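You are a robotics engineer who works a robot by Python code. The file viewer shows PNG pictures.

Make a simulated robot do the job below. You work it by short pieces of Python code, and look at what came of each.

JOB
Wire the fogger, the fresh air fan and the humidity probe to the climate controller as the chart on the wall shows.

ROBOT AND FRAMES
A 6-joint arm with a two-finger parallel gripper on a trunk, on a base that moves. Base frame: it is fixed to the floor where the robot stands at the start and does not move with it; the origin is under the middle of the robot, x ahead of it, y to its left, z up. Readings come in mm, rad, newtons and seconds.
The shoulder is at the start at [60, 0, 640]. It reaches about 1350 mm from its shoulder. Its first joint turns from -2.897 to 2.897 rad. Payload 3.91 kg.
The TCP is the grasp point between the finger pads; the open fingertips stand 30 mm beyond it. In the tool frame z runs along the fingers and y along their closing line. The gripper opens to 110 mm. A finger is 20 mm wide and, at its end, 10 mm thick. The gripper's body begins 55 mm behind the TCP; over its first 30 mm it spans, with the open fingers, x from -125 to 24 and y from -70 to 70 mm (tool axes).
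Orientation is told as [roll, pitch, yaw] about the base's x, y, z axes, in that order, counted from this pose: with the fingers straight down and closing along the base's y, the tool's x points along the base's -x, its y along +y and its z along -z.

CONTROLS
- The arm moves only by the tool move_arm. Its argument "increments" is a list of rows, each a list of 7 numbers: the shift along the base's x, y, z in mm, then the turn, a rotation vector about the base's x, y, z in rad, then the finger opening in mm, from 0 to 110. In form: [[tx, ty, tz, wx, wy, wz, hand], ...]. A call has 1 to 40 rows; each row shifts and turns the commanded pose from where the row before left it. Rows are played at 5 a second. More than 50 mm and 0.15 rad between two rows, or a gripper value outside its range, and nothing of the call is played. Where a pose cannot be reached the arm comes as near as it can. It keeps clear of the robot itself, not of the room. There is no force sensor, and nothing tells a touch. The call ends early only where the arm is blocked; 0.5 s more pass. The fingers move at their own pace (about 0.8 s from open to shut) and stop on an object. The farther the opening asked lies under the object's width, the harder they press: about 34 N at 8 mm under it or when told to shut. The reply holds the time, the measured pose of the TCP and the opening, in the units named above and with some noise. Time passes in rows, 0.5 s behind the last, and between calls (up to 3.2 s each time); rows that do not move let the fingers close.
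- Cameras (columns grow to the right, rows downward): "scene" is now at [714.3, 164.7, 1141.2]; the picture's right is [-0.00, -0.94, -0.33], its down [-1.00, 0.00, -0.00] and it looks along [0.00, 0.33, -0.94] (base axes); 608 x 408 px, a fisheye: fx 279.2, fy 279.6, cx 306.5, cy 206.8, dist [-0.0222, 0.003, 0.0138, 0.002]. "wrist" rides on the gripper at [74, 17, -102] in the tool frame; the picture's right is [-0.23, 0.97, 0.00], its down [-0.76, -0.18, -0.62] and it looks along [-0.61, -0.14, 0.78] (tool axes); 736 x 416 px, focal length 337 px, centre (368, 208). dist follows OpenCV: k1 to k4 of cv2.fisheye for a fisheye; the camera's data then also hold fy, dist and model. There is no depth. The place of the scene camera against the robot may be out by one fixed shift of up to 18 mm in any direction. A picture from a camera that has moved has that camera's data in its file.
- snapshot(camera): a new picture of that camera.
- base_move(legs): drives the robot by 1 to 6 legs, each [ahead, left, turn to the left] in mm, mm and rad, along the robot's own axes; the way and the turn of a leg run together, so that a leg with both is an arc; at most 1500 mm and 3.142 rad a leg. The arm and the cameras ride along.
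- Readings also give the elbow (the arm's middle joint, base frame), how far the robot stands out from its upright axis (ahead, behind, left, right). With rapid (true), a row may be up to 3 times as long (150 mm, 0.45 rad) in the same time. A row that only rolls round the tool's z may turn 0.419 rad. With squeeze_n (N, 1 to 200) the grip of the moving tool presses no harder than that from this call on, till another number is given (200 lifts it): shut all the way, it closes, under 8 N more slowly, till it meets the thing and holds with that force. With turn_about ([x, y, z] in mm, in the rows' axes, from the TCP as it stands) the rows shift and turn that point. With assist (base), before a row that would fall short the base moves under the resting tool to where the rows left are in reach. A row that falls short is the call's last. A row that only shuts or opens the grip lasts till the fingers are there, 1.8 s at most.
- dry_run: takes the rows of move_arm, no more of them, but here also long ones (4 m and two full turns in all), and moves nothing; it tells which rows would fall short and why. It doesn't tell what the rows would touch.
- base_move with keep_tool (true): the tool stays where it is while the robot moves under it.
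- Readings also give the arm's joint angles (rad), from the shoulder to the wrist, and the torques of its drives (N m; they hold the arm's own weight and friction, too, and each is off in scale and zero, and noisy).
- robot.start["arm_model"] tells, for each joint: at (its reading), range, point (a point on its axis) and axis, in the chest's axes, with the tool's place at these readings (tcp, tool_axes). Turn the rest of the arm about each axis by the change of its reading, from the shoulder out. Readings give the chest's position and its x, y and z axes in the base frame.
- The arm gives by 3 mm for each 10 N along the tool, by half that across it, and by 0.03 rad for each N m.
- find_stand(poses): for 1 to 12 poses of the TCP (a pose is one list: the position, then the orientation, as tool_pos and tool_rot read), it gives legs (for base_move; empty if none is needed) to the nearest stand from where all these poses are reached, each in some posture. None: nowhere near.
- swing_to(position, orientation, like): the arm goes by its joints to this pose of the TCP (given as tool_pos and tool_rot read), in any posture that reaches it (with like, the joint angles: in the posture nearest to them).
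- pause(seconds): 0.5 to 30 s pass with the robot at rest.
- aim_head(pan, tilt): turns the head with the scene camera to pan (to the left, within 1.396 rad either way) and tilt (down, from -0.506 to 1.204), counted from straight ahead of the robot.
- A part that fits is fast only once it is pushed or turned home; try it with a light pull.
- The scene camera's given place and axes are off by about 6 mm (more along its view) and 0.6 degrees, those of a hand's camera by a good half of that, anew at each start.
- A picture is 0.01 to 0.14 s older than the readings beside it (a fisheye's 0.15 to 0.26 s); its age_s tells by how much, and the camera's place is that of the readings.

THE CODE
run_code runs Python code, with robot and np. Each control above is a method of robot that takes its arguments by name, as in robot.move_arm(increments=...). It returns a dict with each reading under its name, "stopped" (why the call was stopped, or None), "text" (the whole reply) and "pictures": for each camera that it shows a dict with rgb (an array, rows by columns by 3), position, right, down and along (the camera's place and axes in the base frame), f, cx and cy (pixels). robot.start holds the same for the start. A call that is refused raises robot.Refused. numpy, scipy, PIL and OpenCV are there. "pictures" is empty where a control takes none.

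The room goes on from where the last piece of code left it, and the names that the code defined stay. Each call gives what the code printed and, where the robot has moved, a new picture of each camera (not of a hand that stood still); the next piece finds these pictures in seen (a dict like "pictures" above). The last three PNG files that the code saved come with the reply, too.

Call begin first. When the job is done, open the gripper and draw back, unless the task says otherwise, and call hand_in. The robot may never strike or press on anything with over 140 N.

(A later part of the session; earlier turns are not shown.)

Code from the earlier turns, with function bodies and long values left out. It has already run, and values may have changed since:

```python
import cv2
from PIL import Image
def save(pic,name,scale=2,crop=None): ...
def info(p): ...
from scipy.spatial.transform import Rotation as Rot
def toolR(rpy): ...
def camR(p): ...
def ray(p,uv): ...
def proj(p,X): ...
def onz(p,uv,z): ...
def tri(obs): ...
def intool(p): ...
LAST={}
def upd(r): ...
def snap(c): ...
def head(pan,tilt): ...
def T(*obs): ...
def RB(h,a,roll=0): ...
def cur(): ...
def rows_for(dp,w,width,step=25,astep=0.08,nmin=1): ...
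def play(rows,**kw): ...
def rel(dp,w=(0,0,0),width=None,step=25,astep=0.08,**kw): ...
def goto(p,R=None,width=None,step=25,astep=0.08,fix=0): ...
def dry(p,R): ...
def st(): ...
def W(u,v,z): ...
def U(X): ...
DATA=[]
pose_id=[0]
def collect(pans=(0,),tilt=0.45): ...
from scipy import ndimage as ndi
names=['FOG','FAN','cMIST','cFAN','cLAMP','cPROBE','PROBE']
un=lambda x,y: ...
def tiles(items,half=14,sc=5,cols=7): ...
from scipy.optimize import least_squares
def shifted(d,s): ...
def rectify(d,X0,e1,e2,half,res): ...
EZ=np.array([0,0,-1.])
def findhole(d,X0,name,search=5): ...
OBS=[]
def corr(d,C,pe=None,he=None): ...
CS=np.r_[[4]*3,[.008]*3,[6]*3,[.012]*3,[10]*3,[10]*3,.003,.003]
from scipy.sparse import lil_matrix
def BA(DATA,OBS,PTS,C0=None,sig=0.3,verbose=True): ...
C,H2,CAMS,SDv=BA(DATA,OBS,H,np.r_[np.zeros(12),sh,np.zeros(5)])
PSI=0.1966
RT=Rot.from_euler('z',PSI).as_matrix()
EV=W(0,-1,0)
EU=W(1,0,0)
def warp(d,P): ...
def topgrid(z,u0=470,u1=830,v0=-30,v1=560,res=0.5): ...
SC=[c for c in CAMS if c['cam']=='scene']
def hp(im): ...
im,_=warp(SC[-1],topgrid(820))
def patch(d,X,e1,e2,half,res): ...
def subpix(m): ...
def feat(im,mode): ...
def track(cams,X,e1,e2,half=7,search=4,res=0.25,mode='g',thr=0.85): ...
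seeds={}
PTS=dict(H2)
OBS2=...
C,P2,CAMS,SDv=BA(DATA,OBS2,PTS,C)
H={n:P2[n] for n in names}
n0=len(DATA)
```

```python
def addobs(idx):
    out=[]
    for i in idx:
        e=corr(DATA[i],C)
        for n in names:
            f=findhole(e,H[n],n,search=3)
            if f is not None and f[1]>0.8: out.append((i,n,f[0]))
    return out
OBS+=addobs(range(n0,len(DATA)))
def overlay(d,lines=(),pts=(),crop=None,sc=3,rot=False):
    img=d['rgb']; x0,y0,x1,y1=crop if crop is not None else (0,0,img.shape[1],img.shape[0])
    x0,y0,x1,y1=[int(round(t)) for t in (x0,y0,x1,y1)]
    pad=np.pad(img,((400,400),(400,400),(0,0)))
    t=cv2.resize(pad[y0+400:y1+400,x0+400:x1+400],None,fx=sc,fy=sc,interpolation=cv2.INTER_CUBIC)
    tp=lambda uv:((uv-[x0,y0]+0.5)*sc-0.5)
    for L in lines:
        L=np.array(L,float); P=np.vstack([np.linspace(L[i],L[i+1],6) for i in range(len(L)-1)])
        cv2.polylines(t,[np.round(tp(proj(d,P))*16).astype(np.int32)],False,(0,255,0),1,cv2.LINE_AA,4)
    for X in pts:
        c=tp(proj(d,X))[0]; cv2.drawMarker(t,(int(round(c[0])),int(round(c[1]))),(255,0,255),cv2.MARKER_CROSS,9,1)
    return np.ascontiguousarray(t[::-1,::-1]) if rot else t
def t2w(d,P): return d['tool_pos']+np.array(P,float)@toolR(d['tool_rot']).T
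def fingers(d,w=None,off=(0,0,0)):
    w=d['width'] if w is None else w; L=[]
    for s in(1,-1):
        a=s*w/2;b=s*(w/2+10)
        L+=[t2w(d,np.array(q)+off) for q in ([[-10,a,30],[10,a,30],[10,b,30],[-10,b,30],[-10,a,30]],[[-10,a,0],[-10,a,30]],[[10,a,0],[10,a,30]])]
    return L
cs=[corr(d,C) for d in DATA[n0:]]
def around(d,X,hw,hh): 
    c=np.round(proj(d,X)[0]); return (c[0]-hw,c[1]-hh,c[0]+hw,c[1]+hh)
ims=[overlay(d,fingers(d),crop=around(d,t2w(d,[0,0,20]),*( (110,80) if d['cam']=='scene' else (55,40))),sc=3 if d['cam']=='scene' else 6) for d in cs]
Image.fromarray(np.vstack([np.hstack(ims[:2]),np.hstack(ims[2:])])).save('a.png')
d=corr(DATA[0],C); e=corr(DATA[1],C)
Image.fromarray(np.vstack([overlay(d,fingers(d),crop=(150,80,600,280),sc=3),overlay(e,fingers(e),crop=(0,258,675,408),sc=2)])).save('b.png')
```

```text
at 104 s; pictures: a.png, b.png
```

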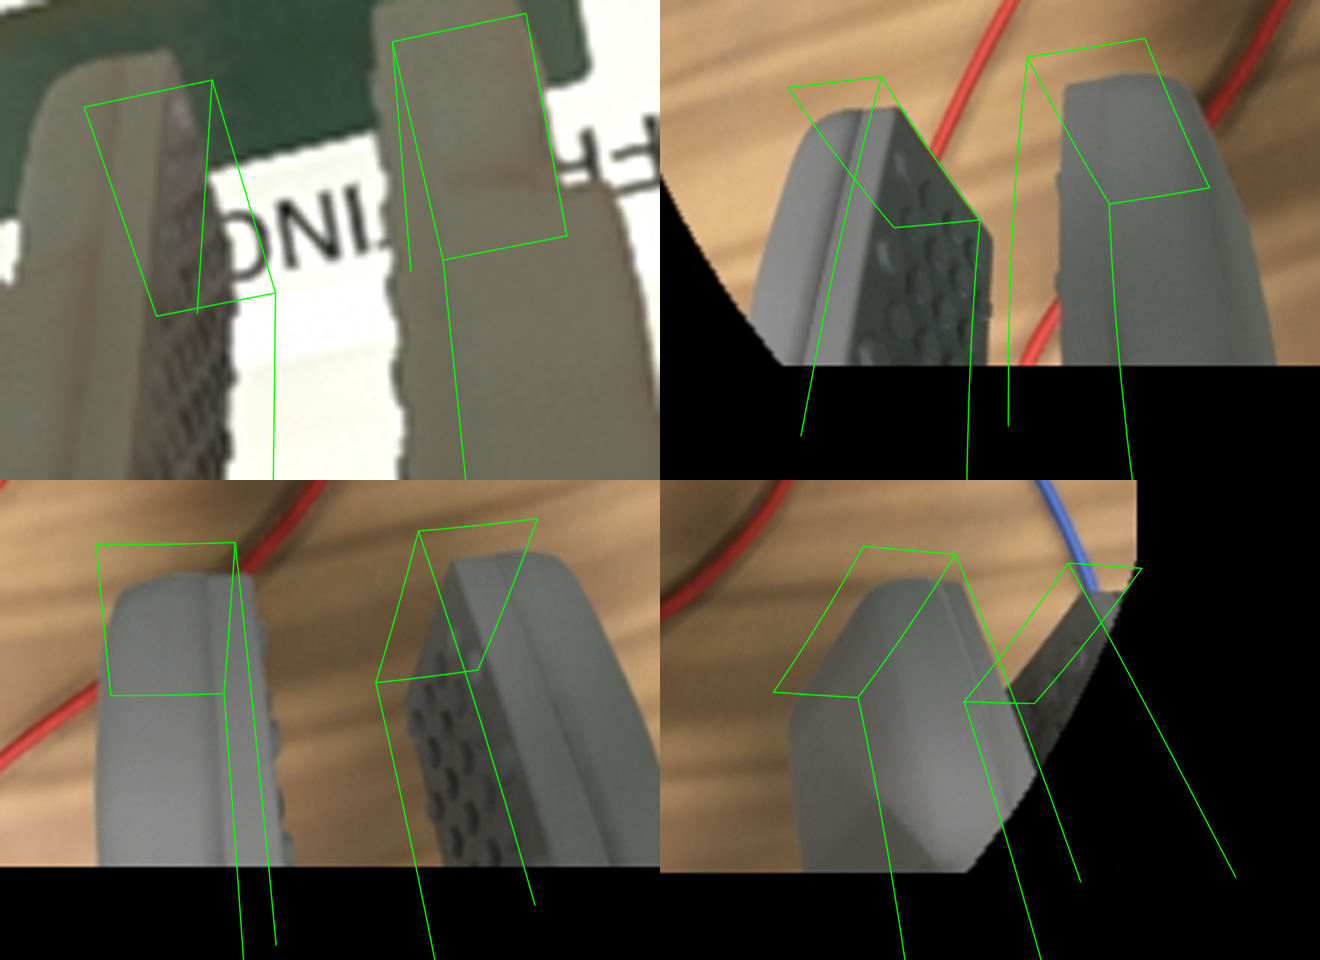

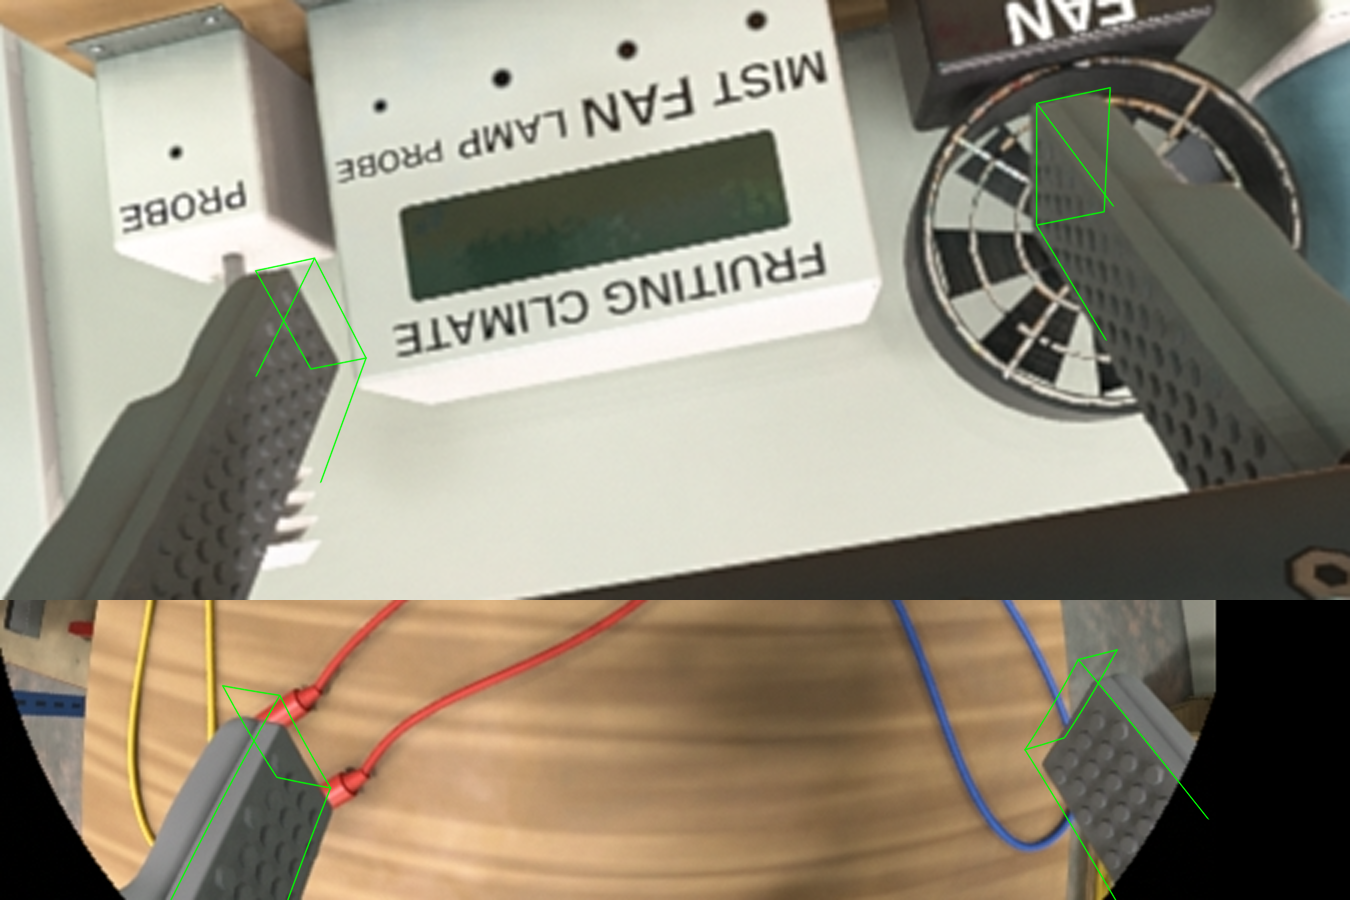

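```python
def uncrop(xy,crop,sc): return np.array([crop[0]+(xy[0]+0.5)/sc-0.5,crop[1]+(xy[1]+0.5)/sc-0.5])
FOBS=[]
for sx,sy,xy in [(1,-1,(289,268)),(-1,-1,(339,367)),(1,1,(1035,104)),(-1,1,(1030,224))]: FOBS.append((0,sx,sy,uncrop(xy,(150,80),3)))
for sx,sy,xy in [(-1,1,(287,124)),(1,1,(332,203)),(-1,-1,(1093,86)),(1,-1,(1043,165))]: FOBS.append((1,sx,sy,uncrop(xy,(0,258),2)))
crs=[around(d,t2w(d,[0,0,20]),*( (110,80) if d['cam']=='scene' else (55,40))) for d in cs]
for k,sx,sy,xy in [(0,1,-1,(171,48)),(0,1,1,(375,3)),(1,-1,1,(238,107)),(1,1,1,(332,237)),(1,-1,-1,(406,87)),(2,-1,1,(253,97)),(2,-1,-1,(452,83)),(2,1,-1,(406,225)),(3,-1,1,(303,105)),(3,-1,-1,(423,114))]:
    FOBS.append((n0+k,sx,sy,uncrop(xy,crs[k],6 if k==0 else 3)))
from scipy.optimize._numdiff import approx_derivative, group_columns
def BA(DATA,OBS,PTS,C0=None,sig=0.3,verbose=True,pe_sig=(.7,.7,.7,.002,.002,.002)):
    pn=list(PTS); pi={n:i for i,n in enumerate(pn)}; pids=sorted({d['pid'] for d in DATA}); pidx={p:i for i,p in enumerate(pids)}
    nP=len(pids); nI=len(DATA); a0=22; a1=a0+6*nP; a2=a1+2*nI
    x0=np.r_[C0[:20],0,0,np.zeros(6*nP),np.zeros(2*nI),np.concatenate([PTS[n] for n in pn])]
    by={}
    for i,n,uv in OBS: by.setdefault(i,[]).append((pi[n],uv))
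    by={i:(np.array([a for a,b in v]),np.array([b for a,b in v])) for i,v in by.items()}
    ps=np.r_[CS,0.5,0.5,np.tile(pe_sig,nP),np.full(2*nI,.0025)]
    def cams(x): return [corr(d,x[:20],x[a0+6*pidx[d['pid']]:][:6],x[a1+2*i:][:2]) for i,d in enumerate(DATA)]
    def f(x):
        cs=cams(x); P=x[a2:].reshape(-1,3)
        fr=[(proj(corr(DATA[i],x[:20],None,x[a1+2*i:][:2]),t2w(DATA[i],[sx*(10+x[20]),sy*(DATA[i]['width']/2+x[21]),30]))[0]-uv)/0.7 for i,sx,sy,uv in FOBS]
        return np.r_[np.concatenate([((proj(cs[i],P[k])-uv)/sig).ravel() for i,(k,uv) in by.items()]+fr),x[:a2]/ps]
    m0=2*len(OBS); m=m0+2*len(FOBS); J=lil_matrix((m+a2,len(x0)),dtype=int); row=0
    for i,(k,uv) in by.items():
        for kk in k:
            J[row:row+2,:20]=1; b=a0+6*pidx[DATA[i]['pid']]; J[row:row+2,b:b+6]=1; J[row:row+2,a1+2*i:a1+2*i+2]=1; J[row:row+2,a2+3*kk:a2+3*kk+3]=1; row+=2
    for i,*_ in FOBS: J[row:row+2,:22]=1; J[row:row+2,a1+2*i:a1+2*i+2]=1; row+=2
    for j in range(a2): J[m+j,j]=1
    J=J.tocsr(); grp=group_columns(J); x=x0.copy()
    for it in range(7):
        r=f(x); Jm=approx_derivative(f,x,method='2-point',abs_step=1e-6,sparsity=(J,grp))
        w=np.ones(len(r)); e=np.repeat(np.linalg.norm(r[:m].reshape(-1,2),axis=1),2); w[:m]=1/(1+(e/2)**2) if it>1 else 1
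        A=(Jm.T@Jm.multiply(w[:,None])).toarray()+1e-7*np.eye(len(x)); x=x-np.linalg.solve(A,Jm.T@(w*r))
    r=f(x); sd=np.sqrt(np.diag(np.linalg.inv(A)))
    e=np.linalg.norm(r[:m0].reshape(-1,2),axis=1)*sig
    if verbose:
        print('median px',np.median(e),'90%',np.percentile(e,90)); print('finger res',np.round(r[m0:m]*0.7,1),x[20:22])
        for nm,sl in [('w t',slice(0,3)),('w r',slice(3,6)),('s t',slice(6,9)),('s r',slice(9,12)),('s base',slice(12,15)),('s tool',slice(15,18)),('f',slice(18,20))]: print(nm,np.round(x[sl],4),np.round(sd[sl],4))
        print('pose sd',np.round(x[a0:a1].reshape(-1,6).std(0)*[1,1,1,1e3,1e3,1e3],2),'head sd',x[a1:a2].reshape(-1,2)[[d['cam']=='scene' for d in DATA]].std(0))
    P=x[a2:].reshape(-1,3)
    return x[:20],{n:P[pi[n]] for n in pn},cams(x),{n:sd[a2+3*pi[n]:][:3] for n in pn}
_,_,CAMS,_=BA(DATA,OBS,H,C,verbose=False)
def retrack():
    global PTS,OBS2
    PTS=dict(H); OBS2=list(OBS)
    for n,(X,e1,e2,m,hf) in seeds.items():
        if n[0]=='c': continue
        o=track(CAMS,X,e1,e2,half=hf,mode=m,search=4)
        if len(o)>=4: PTS[n]=X; OBS2+=[(i,n,uv) for i,uv in o]
retrack()
C,P2,CAMS,SDv=BA(DATA,OBS2,PTS,C)
for n in P2:
    if n in names or n[0]=='s' or n in('f14','f19'): print(n,np.round(U(P2[n]),1),np.round(SDv[n],2))
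```

```text
median px 0.1053714394353578 90% 0.2826369496118553
finger res [ 0.5 -1.2  0.7 -2.9  0.2 -0.3  1.8 -1.9 -1.3  0.2  0.1  1.6 -2.7 -1.3
 -3.1 -0.5  0.8  7.   0.2  7.4  0.4  0.1 -0.  -0.3 -0.7 -0.4  0.3  0.
  0.4 -0.1  0.3 -2.3  0.3  0.4  1.4  0.3] [-0.77419564  0.61926587]
w t [ 0.2588 -3.2071 -0.96  ] [0.3104 0.2613 0.5245]
w r [-0.0004  0.0049  0.0075] [0.0011 0.0016 0.0015]
s t [ -3.7952 -15.2142  -0.5881] [0.2615 3.7479 1.9087]
s r [-0.0014  0.0018  0.0123] [0.0008 0.0018 0.0014]
s base [-4.4018  8.2669 -2.7261] [0.4185 0.3142 0.6201]
s tool [9.4268 1.8593 1.9649] [4.1551 0.4558 0.672 ]
f [-0.0042  0.0003] [0.0017 0.0006]
pose sd [0.54 0.57 0.48 1.03 2.14 1.01] head sd [0.00188882 0.0027093 ]
FOG [809.5 480.6 863.4] [0.55 0.64 0.56]
FAN [809.6 353.6 863.1] [0.45 0.46 0.44]
cMIST [809.5 256.7 862.9] [0.43 0.41 0.41]
cFAN [809.5 212.7 862.9] [0.44 0.41 0.42]
cLAMP [809.5 168.8 862.8] [0.47 0.44 0.45]
cPROBE [809.4 124.8 862.7] [0.51 0.49 0.48]
PROBE [809.4  47.8 862.6] [0.61 0.6  0.57]
f14 [809.8 249.3 943.5] [0.43 0.36 0.34]
f19 [809.8 125.1 942.8] [0.52 0.44 0.42]
s1 [801.7 431.5 821.6] [0.58 0.6  0.76]
s2 [801.9 390.4 821.2] [0.47 0.53 0.53]
s3 [802.  312.3 820.8] [0.44 0.46 0.5 ]
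s4 [802.  271.8 820.9] [0.47 0.45 0.57]
s5 [802.2 103.  821. ] [0.64 0.55 0.82]
s6 [801.9  65.4 821.6] [0.62 0.62 0.69]
s7 [801.6  20.2 821.8] [1.08 0.86 1.45]
at 104 s; pictures: none, as the robot has not moved
```

```python
ref=intool(DATA[0])[1]
for i,d in enumerate(DATA):
    if d['cam']=='wrist':
        p,Rr=intool(d); print(i,np.round(p,1),np.round(Rot.from_matrix(ref.T@Rr).as_rotvec()*1e3,1),d['tool_rot'])
for i,d in enumerate(DATA):
    if d['cam']=='scene':
        p,Rr=intool(d); print(i,d['head'],np.round(p,1),np.round(Rot.from_matrix(Rr).as_euler('XYZ'),3))
print([ (f[0],np.round(f[3],1)) for f in FOBS])
```

```text
0 [  73.2   15.1 -103.5] [-0. -0. -0.] [ 0.001 -0.788  0.214]
4 [  75.5   15.6 -102.6] [-0.2 -0.8  0.6] [ 0.001 -0.788  0.214]
8 [  74.3   17.8 -103.4] [-0.3 -3.9  1. ] [-0.003 -0.786  0.217]
12 [  73.8   16.7 -104. ] [-0.2 -2.   2. ] [-0.003 -0.786  0.217]
16 [  75.    16.  -101.9] [-0.5 -1.9  1.5] [ 0.003 -0.693 -0.243]
19 [  74.6   16.5 -101.6] [-0.5 -2.1 -0.9] [ 0.009 -0.701  0.651]
22 [  75.1   16.3 -103.8] [ 1.3 -1.  -1. ] [ 0.347 -0.553  0.215]
25 [  74.1   17.6 -101.7] [ 2.7 -2.1 -0.1] [-0.352 -0.553  0.219]
28 [  76.2   16.5 -101.7] [-2.  -2.3  0.7] [ 0.001 -0.87   0.001]
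1 [0.0, 0.45] [-58.   -0.6 -17.6] [-0.002  0.451 -1.572]
2 [0.351, 0.45] [-57.9  38.  -24.6] [-0.352  0.452 -1.572]
3 [-0.351, 0.45] [-58.  -39.8 -24.4] [ 0.35   0.451 -1.572]
5 [-0.351, 0.45] [-57.4 -39.2 -23.4] [ 0.35   0.451 -1.572]
6 [0.0, 0.45] [-57.5  -0.3 -16.5] [-1.000e-03  4.510e-01 -1.572e+00]
7 [0.349, 0.45] [-57.4  38.5 -23.4] [-0.351  0.452 -1.572]
9 [0.349, 0.45] [-58.4  38.3 -22.9] [-0.35   0.451 -1.57 ]
10 [-0.002, 0.45] [-58.3  -0.7 -16. ] [ 1.00e-03  4.51e-01 -1.57e+00]
11 [-0.349, 0.45] [-58.3 -39.3 -22.9] [ 0.349  0.452 -1.57 ]
13 [-0.349, 0.45] [-57.7 -39.4 -24.2] [ 0.349  0.452 -1.57 ]
14 [0.0, 0.45] [-57.7  -0.6 -17.3] [-1.000e-03  4.510e-01 -1.571e+00]
15 [0.353, 0.45] [-57.8  38.5 -24.2] [-0.353  0.451 -1.57 ]
17 [0.353, 0.45] [-57.6  39.5 -23.6] [-0.352  0.451 -1.572]
18 [0.0, 0.45] [-57.6   0.5 -16.6] [ 0.     0.451 -1.571]
20 [0.0, 0.45] [-58.6  -0.7 -16.7] [ 1.000e-03  4.510e-01 -1.572e+00]
21 [-0.351, 0.45] [-58.5 -39.7 -23.6] [ 0.352  0.451 -1.57 ]
23 [-0.351, 0.45] [-57.  -39.  -23.8] [ 0.352  0.452 -1.572]
24 [-0.002, 0.45] [-56.9  -0.  -17. ] [ 0.002  0.45  -1.573]
26 [-0.002, 0.45] [-58.2   1.  -16.2] [ 0.     0.453 -1.572]
27 [0.351, 0.45] [-58.1  40.1 -23.1] [-0.353  0.453 -1.571]
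29 [-0.349, 0.468] [-55.8 -38.7 -23.6] [ 0.35   0.466 -1.57 ]
30 [0.0, 0.468] [-55.9  -0.  -16.8] [ 1.00e-03  4.66e-01 -1.57e+00]
31 [0.349, 0.468] [-55.8  38.7 -23.6] [-0.349  0.466 -1.571]
[(0, array([246., 169.])), (0, array([262.7, 202. ])), (0, array([494.7, 114.3])), (0, array([493. , 154.3])), (1, array([143.2, 319.8])), (1, array([165.8, 359.2])), (1, array([546.2, 300.8])), (1, array([521.2, 340.2])), (28, array([346.1, 146.6])), (28, array([380.1, 139.1])), (29, array([101. , 321.3])), (29, array([132.3, 364.7])), (29, array([157. , 314.7])), (30, array([337., 311.])), (30, array([403.3, 306.3])), (30, array([388. , 353.7])), (31, array([549.7, 311.7])), (31, array([589.7, 314.7]))]
at 104 s; pictures: none, as the robot has not moved
```

```python
RW0=Rot.from_matrix(np.mean([intool(d)[1] for d in DATA if d['cam']=='wrist'],0)).as_matrix()
def camtool(cam,C,hd=None):
    if cam=='wrist': return np.array([74,17,-102.])+C[0:3], RW0@Rot.from_rotvec(C[3:6]).as_matrix()
    Rh=Rot.from_rotvec(C[15:18]).as_matrix()@Rot.from_euler('XYZ',[-hd[0],hd[1],-np.pi/2]).as_matrix()
    return np.array([-85,0,-130.])+C[12:15]+Rh@(np.array([0,-25.3,114])+C[6:9]), Rh@Rot.from_rotvec(C[9:12]).as_matrix()
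def corr(d,C,pe=None,he=None,frame='w'):
    e=dict(d); hd=None
    if d['cam']=='scene':
        hd=np.array(d['head'])+(0 if he is None else he); e['f']=279.2*(1+C[19]); e['fy']=279.6*(1+C[19])
    else: e['f']=337.3*(1+C[18])
    p,Rc=camtool(d['cam'],C,hd)
    Rt=toolR(d['tool_rot']); tp=np.array(d['tool_pos'],float)
    if pe is not None: Rt=Rot.from_rotvec(pe[3:6]).as_matrix()@Rt; tp=tp+pe[:3]
    if frame=='t': Rt=np.eye(3); tp=np.zeros(3)
    e['tp']=tp; e['Rt']=Rt
    e['position']=tp+Rt@p; e['right'],e['down'],e['along']=(Rt@Rc).T
    return e
print(corr(DATA[2],np.zeros(20))['position'],DATA[2]['position'],corr(DATA[2],np.zeros(20))['right'],DATA[2]['right'])
CS=np.r_[[4]*3,[.008]*3,[6]*3,[.012]*3,[8]*3,[.005]*3,.003,.003]
C,P2,CAMS,SDv=BA(DATA,OBS2,PTS,np.zeros(20))
H={n:P2[n] for n in names}
for n in P2:
    if n in names or n[0]=='s' or n in('f14','f19'): print(n,np.round(U(P2[n]),1),np.round(SDv[n],2))
```

```text
[ 575.06185232  386.27114839 1055.99909893] [ 574.2  385.  1056.7] [ 0.43820014 -0.86536392 -0.24315822] [ 0.4393 -0.8648 -0.2433]
median px 0.13412419536075137 90% 0.47528632681809346
finger res [ 0.1 -0.5  1.3 -0.6 -1.   0.5  0.9  1.  -2.3 -4.5  1.   0.3  0.1 -8.6
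 -1.7 -4.5  0.3  0.2  0.2  0.3  0.3  0.9  1.7  2.4 -0.1  0.  -0.8  0.5
  0.1 -0.2 -0.6 -0.3 -1.1  0.3  0.4 -0.3] [-0.1860103   0.74457252]
w t [ 2.7586  0.6087 -0.5991] [0.4238 0.3373 0.5047]
w r [ 0.0008 -0.0002  0.0059] [0.0022 0.0019 0.0018]
s t [-3.9535  4.1405  9.2633] [0.6012 3.6883 1.8577]
s r [-0.0019  0.0045  0.0144] [0.0008 0.0044 0.0026]
s base [-7.6983 10.4916  0.2381] [4.1343 0.377  0.5279]
s tool [0.0025 0.0002 0.0024] [0.0046 0.0022 0.0022]
f [-0.0054  0.0003] [0.0018 0.0007]
pose sd [1.61 0.79 1.07 1.26 1.71 1.58] head sd [0.00173307 0.00326237]
FOG [810.  478.7 863.5] [0.63 0.66 0.66]
FAN [808.9 351.7 863.8] [0.5  0.48 0.53]
cMIST [808.  254.9 864.1] [0.47 0.42 0.49]
cFAN [807.7 211.1 864.3] [0.49 0.43 0.5 ]
cLAMP [807.3 167.3 864.4] [0.52 0.45 0.52]
cPROBE [806.9 123.5 864.5] [0.57 0.5  0.55]
PROBE [806.2  47.1 864.7] [0.69 0.61 0.63]
f14 [808.3 247.7 944.4] [0.43 0.38 0.43]
f19 [807.2 124.  944.2] [0.55 0.45 0.5 ]
s1 [801.6 429.6 822.2] [0.67 0.61 0.83]
s2 [801.6 388.4 821.8] [0.56 0.54 0.61]
s3 [801.  310.4 821.9] [0.52 0.47 0.57]
s4 [800.7 270.  821.9] [0.55 0.46 0.64]
s5 [799.4 101.9 823.4] [0.71 0.56 0.84]
s6 [799.2  64.5 823.6] [0.71 0.63 0.74]
s7 [798.5  19.6 823.9] [1.23 0.93 1.62]
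at 104 s; pictures: none, as the robot has not moved
```

```python
Image.fromarray(np.vstack([cv2.resize(DATA[i]['rgb'][270:400],None,fx=2,fy=2,interpolation=cv2.INTER_CUBIC) for i in (1,6,18,20,24,26)])).save('a.png')
NC=23
def corr(d,C,pe=None,he=None):
    e=dict(d); hd=None
    if d['cam']=='scene':
        hd=np.array(d['head'])+(0 if he is None else he); e['f']=279.2*(1+C[19]); e['fy']=279.6*(1+C[19])
    else: e['f']=337.3*(1+C[18])
    p,Rc=camtool(d['cam'],C,hd)
    Rt=toolR(d['tool_rot']); tp=np.array(d['tool_pos'],float)
    if pe is not None: Rt=Rot.from_rotvec(pe[3:6]).as_matrix()@Rt; tp=tp+pe[:3]
    e['tp']=tp; e['Rt']=Rt
    e['position']=tp+Rt@p+(C[20:23] if d['cam']=='scene' else 0); e['right'],e['down'],e['along']=(Rt@Rc).T
    return e
CS=np.r_[[4]*3,[.008]*3,[6]*3,[.012]*3,[1.0]*3,[.002]*3,.002,.002,[10]*3]
def BA(DATA,OBS,PTS,C0=None,sig=0.3,verbose=True,pe_sig=(1,1,1,.002,.002,.002)):
    pn=list(PTS); pi={n:i for i,n in enumerate(pn)}; pids=sorted({d['pid'] for d in DATA}); pidx={p:i for i,p in enumerate(pids)}
    nP=len(pids); nI=len(DATA); a0=NC+2; a1=a0+6*nP; a2=a1+2*nI
    x0=np.r_[C0[:NC],0,0,np.zeros(6*nP),np.zeros(2*nI),np.concatenate([PTS[n] for n in pn])]
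    by={}
    for i,n,uv in OBS: by.setdefault(i,[]).append((pi[n],uv))
    by={i:(np.array([a for a,b in v]),np.array([b for a,b in v])) for i,v in by.items()}
    ps=np.r_[CS,0.5,0.5,np.tile(pe_sig,nP),np.full(2*nI,.0025)]
    def cams(x): return [corr(d,x[:NC],x[a0+6*pidx[d['pid']]:][:6],x[a1+2*i:][:2]) for i,d in enumerate(DATA)]
    def f(x):
        cs=cams(x); P=x[a2:].reshape(-1,3)
        fr=[(proj(corr(DATA[i],x[:NC],None,x[a1+2*i:][:2]),t2w(DATA[i],[sx*(10+x[NC]),sy*(DATA[i]['width']/2+x[NC+1]),30]))[0]-uv)/0.7 for i,sx,sy,uv in FOBS]
        return np.r_[np.concatenate([((proj(cs[i],P[k])-uv)/sig).ravel() for i,(k,uv) in by.items()]+fr),x[:a2]/ps]
    m0=2*len(OBS); m=m0+2*len(FOBS); J=lil_matrix((m+a2,len(x0)),dtype=int); row=0
    for i,(k,uv) in by.items():
        for kk in k:
            J[row:row+2,:NC]=1; b=a0+6*pidx[DATA[i]['pid']]; J[row:row+2,b:b+6]=1; J[row:row+2,a1+2*i:a1+2*i+2]=1; J[row:row+2,a2+3*kk:a2+3*kk+3]=1; row+=2
    for i,*_ in FOBS: J[row:row+2,:a0]=1; J[row:row+2,a1+2*i:a1+2*i+2]=1; row+=2
    for j in range(a2): J[m+j,j]=1
    J=J.tocsr(); grp=group_columns(J); x=x0.copy()
    for it in range(8):
        r=f(x); Jm=approx_derivative(f,x,method='2-point',abs_step=1e-6,sparsity=(J,grp))
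        w=np.ones(len(r)); e=np.repeat(np.linalg.norm(r[:m].reshape(-1,2),axis=1),2); w[:m]=1/(1+(e/2)**2) if it>1 else 1
        A=(Jm.T@Jm.multiply(w[:,None])).toarray()+1e-7*np.eye(len(x)); x=x-np.linalg.solve(A,Jm.T@(w*r))
    r=f(x); sd=np.sqrt(np.diag(np.linalg.inv(A)))
    e=np.linalg.norm(r[:m0].reshape(-1,2),axis=1)*sig
    if verbose:
        print('median px',np.median(e),'90%',np.percentile(e,90)); print('finger res',np.round(r[m0:m]*0.7,1),x[NC:NC+2])
        for nm,sl in [('w t',slice(0,3)),('w r',slice(3,6)),('s t',slice(6,9)),('s r',slice(9,12)),('pivot',slice(12,15)),('pivot r',slice(15,18)),('f',slice(18,20)),('base',slice(20,23))]: print(nm,np.round(x[sl],4),np.round(sd[sl],4))
        print('pose sd',np.round(x[a0:a1].reshape(-1,6).std(0)*[1,1,1,1e3,1e3,1e3],2),'head sd',x[a1:a2].reshape(-1,2)[[d['cam']=='scene' for d in DATA]].std(0))
    P=x[a2:].reshape(-1,3)
    return x[:NC],{n:P[pi[n]] for n in pn},cams(x),{n:sd[a2+3*pi[n]:][:3] for n in pn}
C,P2,CAMS,SDv=BA(DATA,OBS2,PTS,np.r_[np.zeros(20),-5,8,-2])
H={n:P2[n] for n in names}
for n in P2:
    if n in names or n[0]=='s' or n in('f14','f19'): print(n,np.round(U(P2[n]),1),np.round(SDv[n],2))
```

```text
median px 0.06972642380788252 90% 0.1737826914686971
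finger res [-1.   0.2 -0.3 -0.9 -2.3  1.4 -0.4  0.6 -1.9  0.5  0.5  3.1  0.6 -1.8
 -1.   0.3 -0.5  0.9 -0.8  1.1  0.7 -0.   0.6  0.4 -0.2 -0.4 -0.8 -0.
 -0.4 -0.1 -0.8 -1.4 -1.1  0.3  0.2  0.1] [-0.49551427  0.71809585]
w t [ 2.9604  0.4577 -1.1041] [0.3582 0.3369 0.4753]
w r [0.0025 0.0043 0.0062] [0.0017 0.0018 0.0016]
s t [-3.9045 -4.6342  4.9197] [0.358  1.0397 0.6126]
s r [-0.0024  0.0015  0.0115] [0.0008 0.0025 0.0018]
pivot [ 0.0656 -0.2021  0.6255] [0.9802 0.42   0.5744]
pivot r [ 0.0002  0.0002 -0.0007] [0.002  0.0015 0.0016]
f [-0.0009 -0.0001] [0.0014 0.0006]
base [-2.495  10.3802 -1.3798] [0.386  0.2963 0.5929]
pose sd [0.61 0.62 0.41 0.44 1.01 1.13] head sd [0.00082319 0.00047742]
FOG [809.4 480.5 863.7] [0.66 0.77 0.66]
FAN [809.5 353.5 863.6] [0.56 0.56 0.55]
cMIST [809.6 256.6 863.5] [0.53 0.49 0.52]
cFAN [809.6 212.7 863.5] [0.54 0.49 0.53]
cLAMP [809.6 168.7 863.4] [0.57 0.52 0.55]
cPROBE [809.6 124.7 863.3] [0.61 0.56 0.58]
PROBE [809.7  47.8 863.2] [0.7  0.69 0.65]
f14 [809.9 249.3 944. ] [0.52 0.44 0.45]
f19 [810.  125.1 943.4] [0.6  0.53 0.51]
s1 [801.6 431.5 822. ] [0.69 0.71 0.83]
s2 [801.8 390.2 821.8] [0.6  0.63 0.64]
s3 [802.  312.2 821.4] [0.56 0.54 0.61]
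s4 [802.  271.7 821.5] [0.58 0.52 0.67]
s5 [802.4 103.  821.7] [0.73 0.63 0.88]
s6 [802.1  65.5 822.5] [0.71 0.7  0.77]
s7 [802.   20.2 822.3] [1.15 0.94 1.51]
at 104 s; pictures: a.png
```

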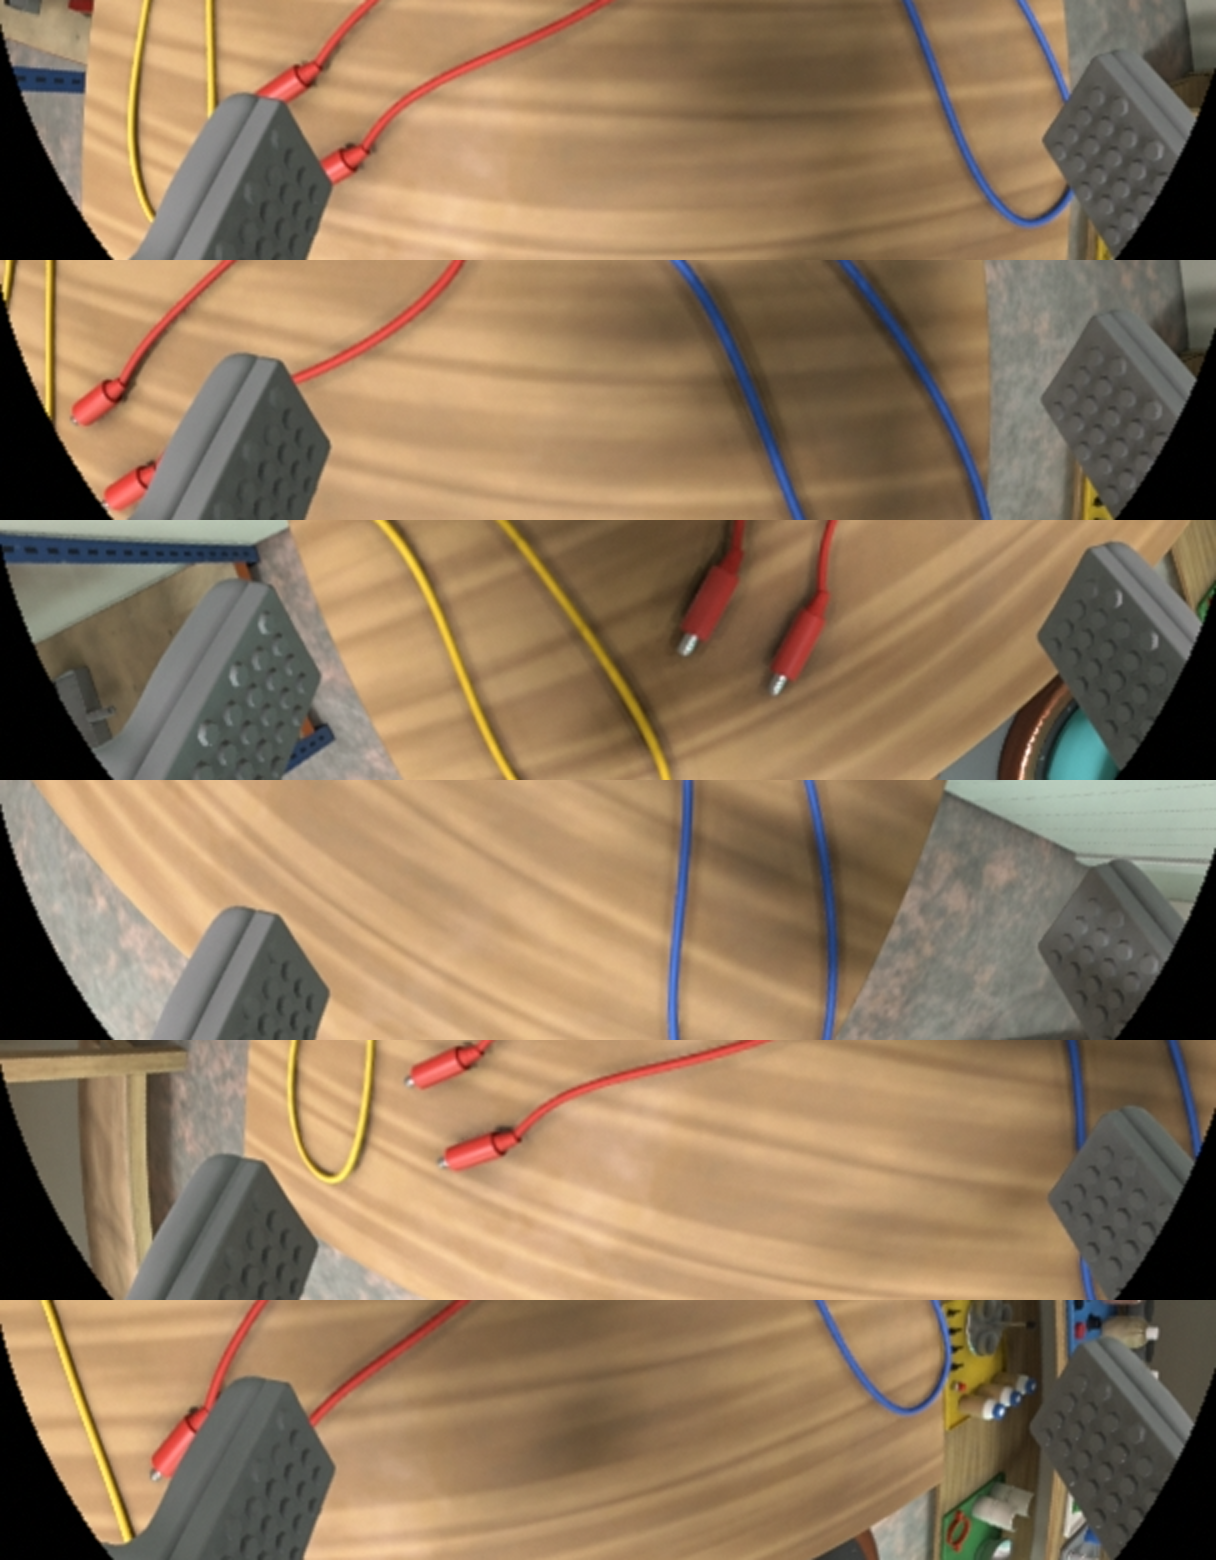

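```python
A=np.radians(50); ZT=819.
def hd(h): return np.array([np.cos(h),np.sin(h),0])
def grasp_pose(G,h,a=A,clear=1.0):
    # G: xy of the lowest fingertip corner; returns TCP
    R=RB(h,a); p=np.array([G[0],G[1],ZT+clear])-R@np.array([10,0,30.]); return p,R
hR=PSI+np.radians(124)
p,R=grasp_pose(W(626,383,0),hR)
head(0,0.47)
print(dry(W(620,330,1000),RB(PSI+1.0,A)))
r=goto(W(620,330,1000),RB(PSI+1.0,A),width=32); st()
print(dry(p+[0,0,100],R)); print(dry(p,R))
```

```text
every row is in reach
{'time': 109.3, 'tool_pos': [546.0, 444.9, 1002.4], 'tool_rot': [-0.002, -0.879, 1.191], 'width': 31.8, 'joint angles': [-0.613, -0.115, 0.0, 1.951, 0.759, 0.658, -1.04], 'head pan, tilt': [0.0, 0.468]}
every row is in reach
every row is in reach
at 109 s; pictures: scene, wrist
```

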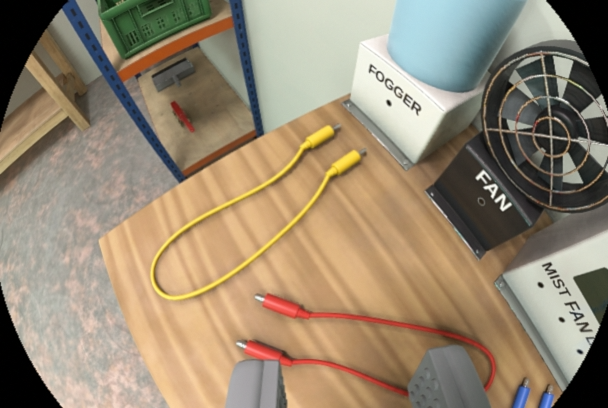

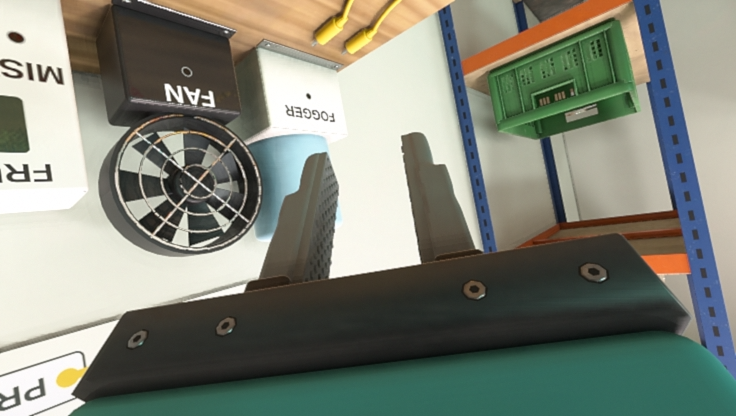

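```python
r=goto(p+[0,0,130],R); print(r['text'])
Rt=toolR(r['tool_rot']); wc=np.array(r['tool_pos'])-205*Rt[:,2]; print('wrist centre',wc,U(wc))
```

```text
time: 113.0
tool_pos: [549.8, 488.9, 976.4]
tool_rot: [-0.008, -0.869, 2.362]
width: 31.8
joint angles: [-0.562, 0.201, 0.0, 1.635, 0.84, 1.559, -1.925]
joint torques: [0.89, -37.54, -0.13, -20.13, 1.08, 0.44, -0.05]
elbow: [198.6, 87.1, 1214.7]
joints allow a turn about the tool's z of: [4.887, -1.047]
robot x, y, heading: [0.7, 0.4, -0.002]
stands out: [723.0, 305.0, 532.0, 305.0]
chest position: [61.6, 0.6, 639.7]
chest axes: [[1.0, 0.0, -0.0035], [0.0, 1.0, -0.0018], [0.0035, 0.0018, 1.0]]
head pan, tilt: [0.0, 0.468]
wrist centre [ 659.98557234  377.68048691 1108.74182844] [ 721.04644745  241.48607932 1108.74182844]
at 113 s; pictures: scene, wrist
```

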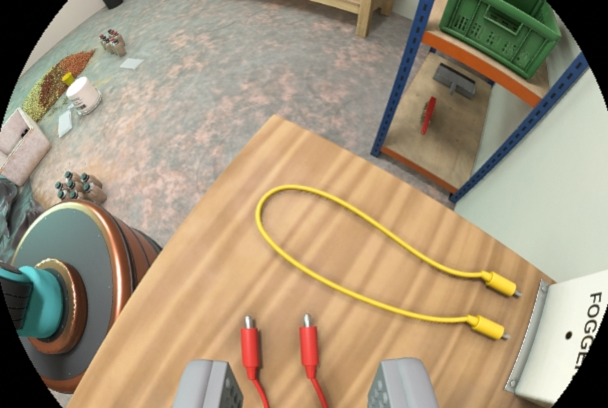

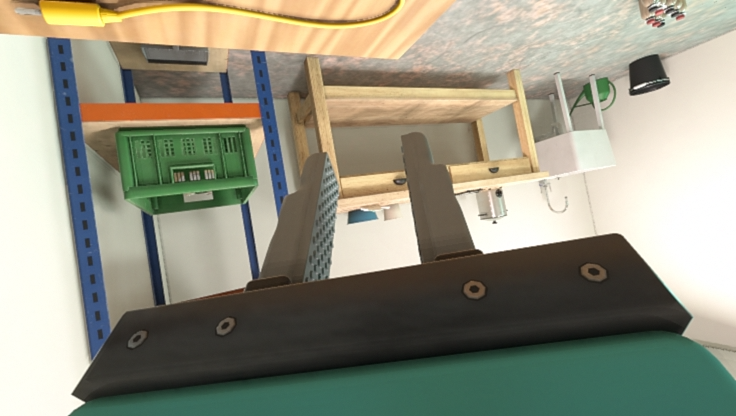

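```python
def look(pans=(-0.3,0,0.3),tilt=0.47,wrist=True):
    upd(robot.pause(seconds=0.6)); pose_id[0]+=1; out=[]
    if abs(LAST['head pan, tilt'][0]-pans[-1])<0.02: order=list(pans)[::-1]
    else: order=list(pans)
    for pan in order:
        if abs(LAST['head pan, tilt'][0]-pan)>0.01 or abs(LAST['head pan, tilt'][1]-tilt)>0.01:
            head(pan,tilt); upd(robot.pause(seconds=0.5))
        q=snap('scene'); q['cam']='scene'; q['pid']=pose_id[0]; out.append(q)
    out.sort(key=lambda d:d['head'][0])
    if wrist:
        q=snap('wrist'); q['cam']='wrist'; q['pid']=pose_id[0]; out.append(q)
    for q in out: q['tool_pos']=np.array(LAST['tool_pos']); q['tool_rot']=np.array(LAST['tool_rot'])
    return [corr(q,C) for q in out]
def grid(ims,cols=2):
    h=max(i.shape[0] for i in ims); w=max(i.shape[1] for i in ims)
    ims=[np.pad(i,((0,h-i.shape[0]+2),(0,w-i.shape[1]+2),(0,0))) for i in ims]
    while len(ims)%cols: ims.append(ims[0]*0)
    return np.vstack([np.hstack(ims[i:i+cols]) for i in range(0,len(ims),cols)])
def show(ims,name='a.png',cols=2): Image.fromarray(grid(ims,cols)).save(name)
r=goto(p+[0,0,45]-10*hd(hR),R,step=15); st()
V=look()
X=W(622,389,826)
show([overlay(d,pts=[X],crop=around(d,X,70,70),sc=5) for d in V])
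```

```text
{'time': 115.1, 'tool_pos': [557.9, 478.5, 891.6], 'tool_rot': [0.003, -0.872, 2.367], 'width': 31.8, 'joint angles': [-0.543, 0.244, 0.0, 1.738, 0.838, 1.487, -2.046], 'head pan, tilt': [0.0, 0.468]}
at 121 s; pictures: scene, wrist, a.png
```

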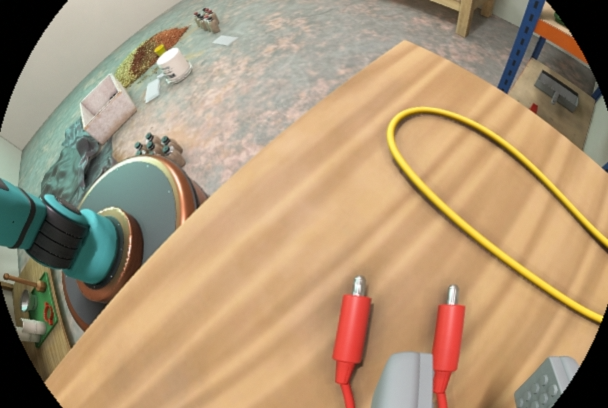

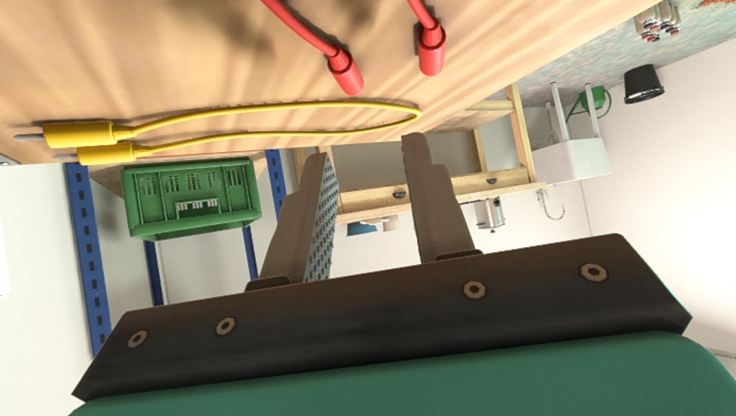

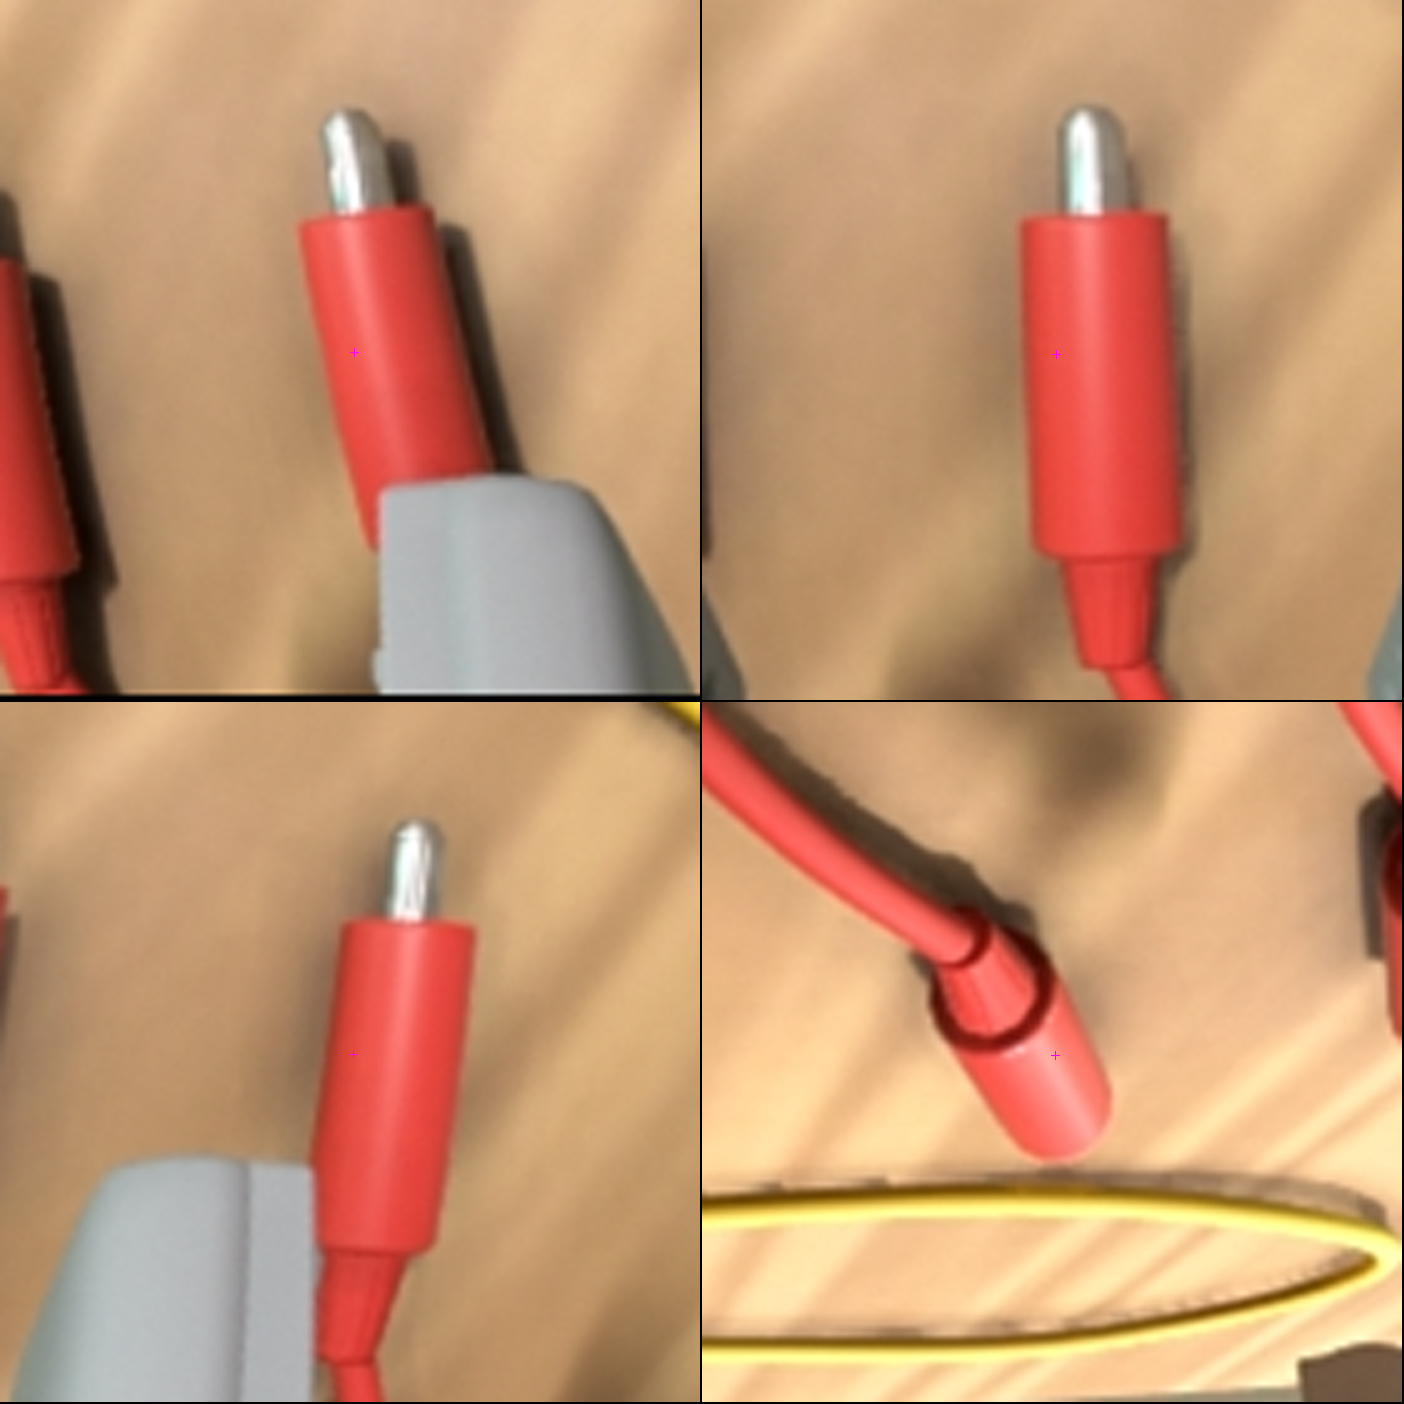

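```python
def cfeat(img,col):
    im=img.astype(np.float32)
    return {'r':im[...,0]-1.25*im[...,1],'y':im[...,1]-1.3*im[...,2],'b':im[...,2]-0.9*im[...,0]}[col]
def dirv(h,pit): return np.array([np.cos(h)*np.cos(pit),np.sin(h)*np.cos(pit),np.sin(pit)])
def circ_basis(F,d,c):
    w=(c-F)-((c-F)@d)*d; D=np.linalg.norm(w); e1=w/D; return e1,np.cross(d,e1),D
def sil(m,cam):
    F=m[:3]; d=dirv(m[3],m[4]); r=m[5]; L=m[6]; c=cam['position']
    e1,e2,D=circ_basis(F,d,c); ph=np.arccos(min(r/D,0.99)); P=[];Tn=[];N=[]
    for s in (1,-1):
        n=np.cos(ph)*e1+s*np.sin(ph)*e2
        for t in np.linspace(0.06,0.94,14): P.append(F-d*L*t+r*n); Tn.append(d); N.append(n)
    return np.array(P),np.array(Tn),np.array(N),(F,d,r,L,e1,e2)
def silall(m,cam,fl):
    P,Tn,N,(F,d,r,L,e1,e2)=sil(m,cam); P=list(P);Tn=list(Tn);N=list(N)
    for th in (np.linspace(-1.0,1.0,9) if fl[0] else np.pi+np.array([-1.1,-0.95,-0.8,0.8,0.95,1.1])):
        P.append(F+r*(np.cos(th)*e1+np.sin(th)*e2)); Tn.append(-np.sin(th)*e1+np.cos(th)*e2); N.append(d)
    if fl[1]:
        for th in (-1.05,-0.9,0.9,1.05):
            P.append(F-L*d+r*(np.cos(th)*e1+np.sin(th)*e2)); Tn.append(-np.sin(th)*e1+np.cos(th)*e2); N.append(-d)
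    return np.array(P),np.array(Tn),np.array(N)
def occluded(cam,P,mg=1.0):
    t=np.linspace(0.0,0.9,120)[:,None,None]; Q=(P[None]*(1-t)+cam['position']*t-cam['tp'])@cam['Rt']
    ay=np.abs(Q[...,1]); w=cam['width']/2
    th=np.where(Q[...,2]>15,10,17)
    return ((np.abs(Q[...,0])<10+mg)&(Q[...,2]<30+mg)&(Q[...,2]>-55)&(ay>w+0.7-mg)&(ay<w+th+mg)).any(0)
def fitplug(V,m0,col,fixr=None,fixL=None,rng=(10,6,3,2,2),verbose=True):
    m=np.array(m0,float); fs=[cv2.GaussianBlur(cfeat(d['rgb'],col),(0,0),0.6) for d in V]
    for R_ in rng:
        E=[]
        for d,fe in zip(V,fs):
            dv=dirv(m[3],m[4]); fl=((d['position']-m[:3])@dv<0,(d['position']-m[:3])@dv>-m[6])
            P,Tn,N=silall(m,d,fl); uv=proj(d,P); t=proj(d,P+0.1*Tn)-uv; t/=np.linalg.norm(t,axis=1)[:,None]
            n=np.c_[-t[:,1],t[:,0]]; n*=np.sign(((proj(d,P+0.1*N)-uv)*n).sum(1))[:,None]
            s=np.arange(-R_-1,R_+1.01,0.1); S=uv[:,None]+s[None,:,None]*n[:,None]
            pr=ndi.map_coordinates(fe,[S[...,1],S[...,0]],order=3,mode='nearest'); g=-ndi.gaussian_filter1d(pr,4,axis=1,order=1)*10
            k=g.argmax(1); h,w=fe.shape
            ok=(g.max(1)>10)&(k>5)&(k<len(s)-6)&~occluded(d,P)&(uv[:,0]>4)&(uv[:,0]<w-5)&(uv[:,1]>4)&(uv[:,1]<h-4)
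            if d['cam']=='scene': ok&=np.hypot(uv[:,0]-306.5,uv[:,1]-206.8)<297
            E.append((fl,ok,S[np.arange(len(k)),k],n))
        def f(x):
            r=[((proj(d,silall(x,d,fl)[0])-e)*n).sum(1)[ok]*(1 if d['cam']=='scene' else 0.5) for d,(fl,ok,e,n) in zip(V,E)]
            pr=[(x[5]-(fixr or m0[5]))*(30 if fixr else 0.1),(x[6]-(fixL or m0[6]))*(30 if fixL else 0.1),(x[4]-m0[4])*1]
            return np.r_[np.concatenate(r),pr]
        so=least_squares(f,m,loss='soft_l1' if R_>4 else 'cauchy',f_scale=0.4,x_scale=[1,1,1,.03,.03,1,1]); m=so.x
    if verbose: print('plug F(uvz)',np.round(U(m[:3]),2),'head deg %.2f pitch %.2f r %.2f L %.2f'%(np.degrees(m[3]-PSI),np.degrees(m[4]),m[5],m[6]),'med res %.2f'%np.median(np.abs(so.fun)),[int(e[1].sum()) for e in E])
    return m
PIN={'r':(2.75,10.),'b':(2.75,10.),'y':(1.75,14.)}
def pluglines(m,cam,col):
    F=m[:3]; d=dirv(m[3],m[4]); r=m[5]; L=m[6]; e1,e2,D=circ_basis(F,d,cam['position']); th=np.linspace(0,2*np.pi,25)[:,None]
    ring=np.cos(th)*e1+np.sin(th)*e2; P=sil(m,cam)[0]; rp,lp=PIN[col]
    return [F+r*ring,F-L*d+r*ring,P[:14],P[14:],[F+rp*e2,F+rp*e2+lp*d,F-rp*e2+lp*d,F-rp*e2]]
def showplug(V,m,col,pts=(),lines=(),name='a.png',half=60,sc=5):
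    X=m[:3]-8*dirv(m[3],m[4])
    show([overlay(d,pluglines(m,d,col)+list(lines),pts=pts,crop=around(d,X,half,half),sc=sc,rot=d['cam']=='wrist') for d in V],name)
m0=np.r_[W(626,391,826)+13*hd(hR),hR,0,6,30]
m=fitplug(V[:3],m0,'r'); m=fitplug(V,m,'r')
showplug(V,m,'r')
```

```text
plug F(uvz) [618.17 400.08 826.73] head deg 126.01 pitch -0.48 r 5.85 L 27.34 med res 0.10 [29, 41, 34]
plug F(uvz) [618.16 400.07 826.54] head deg 126.00 pitch -0.77 r 5.86 L 27.36 med res 0.17 [29, 41, 34, 37]
at 121 s; pictures: a.png
```

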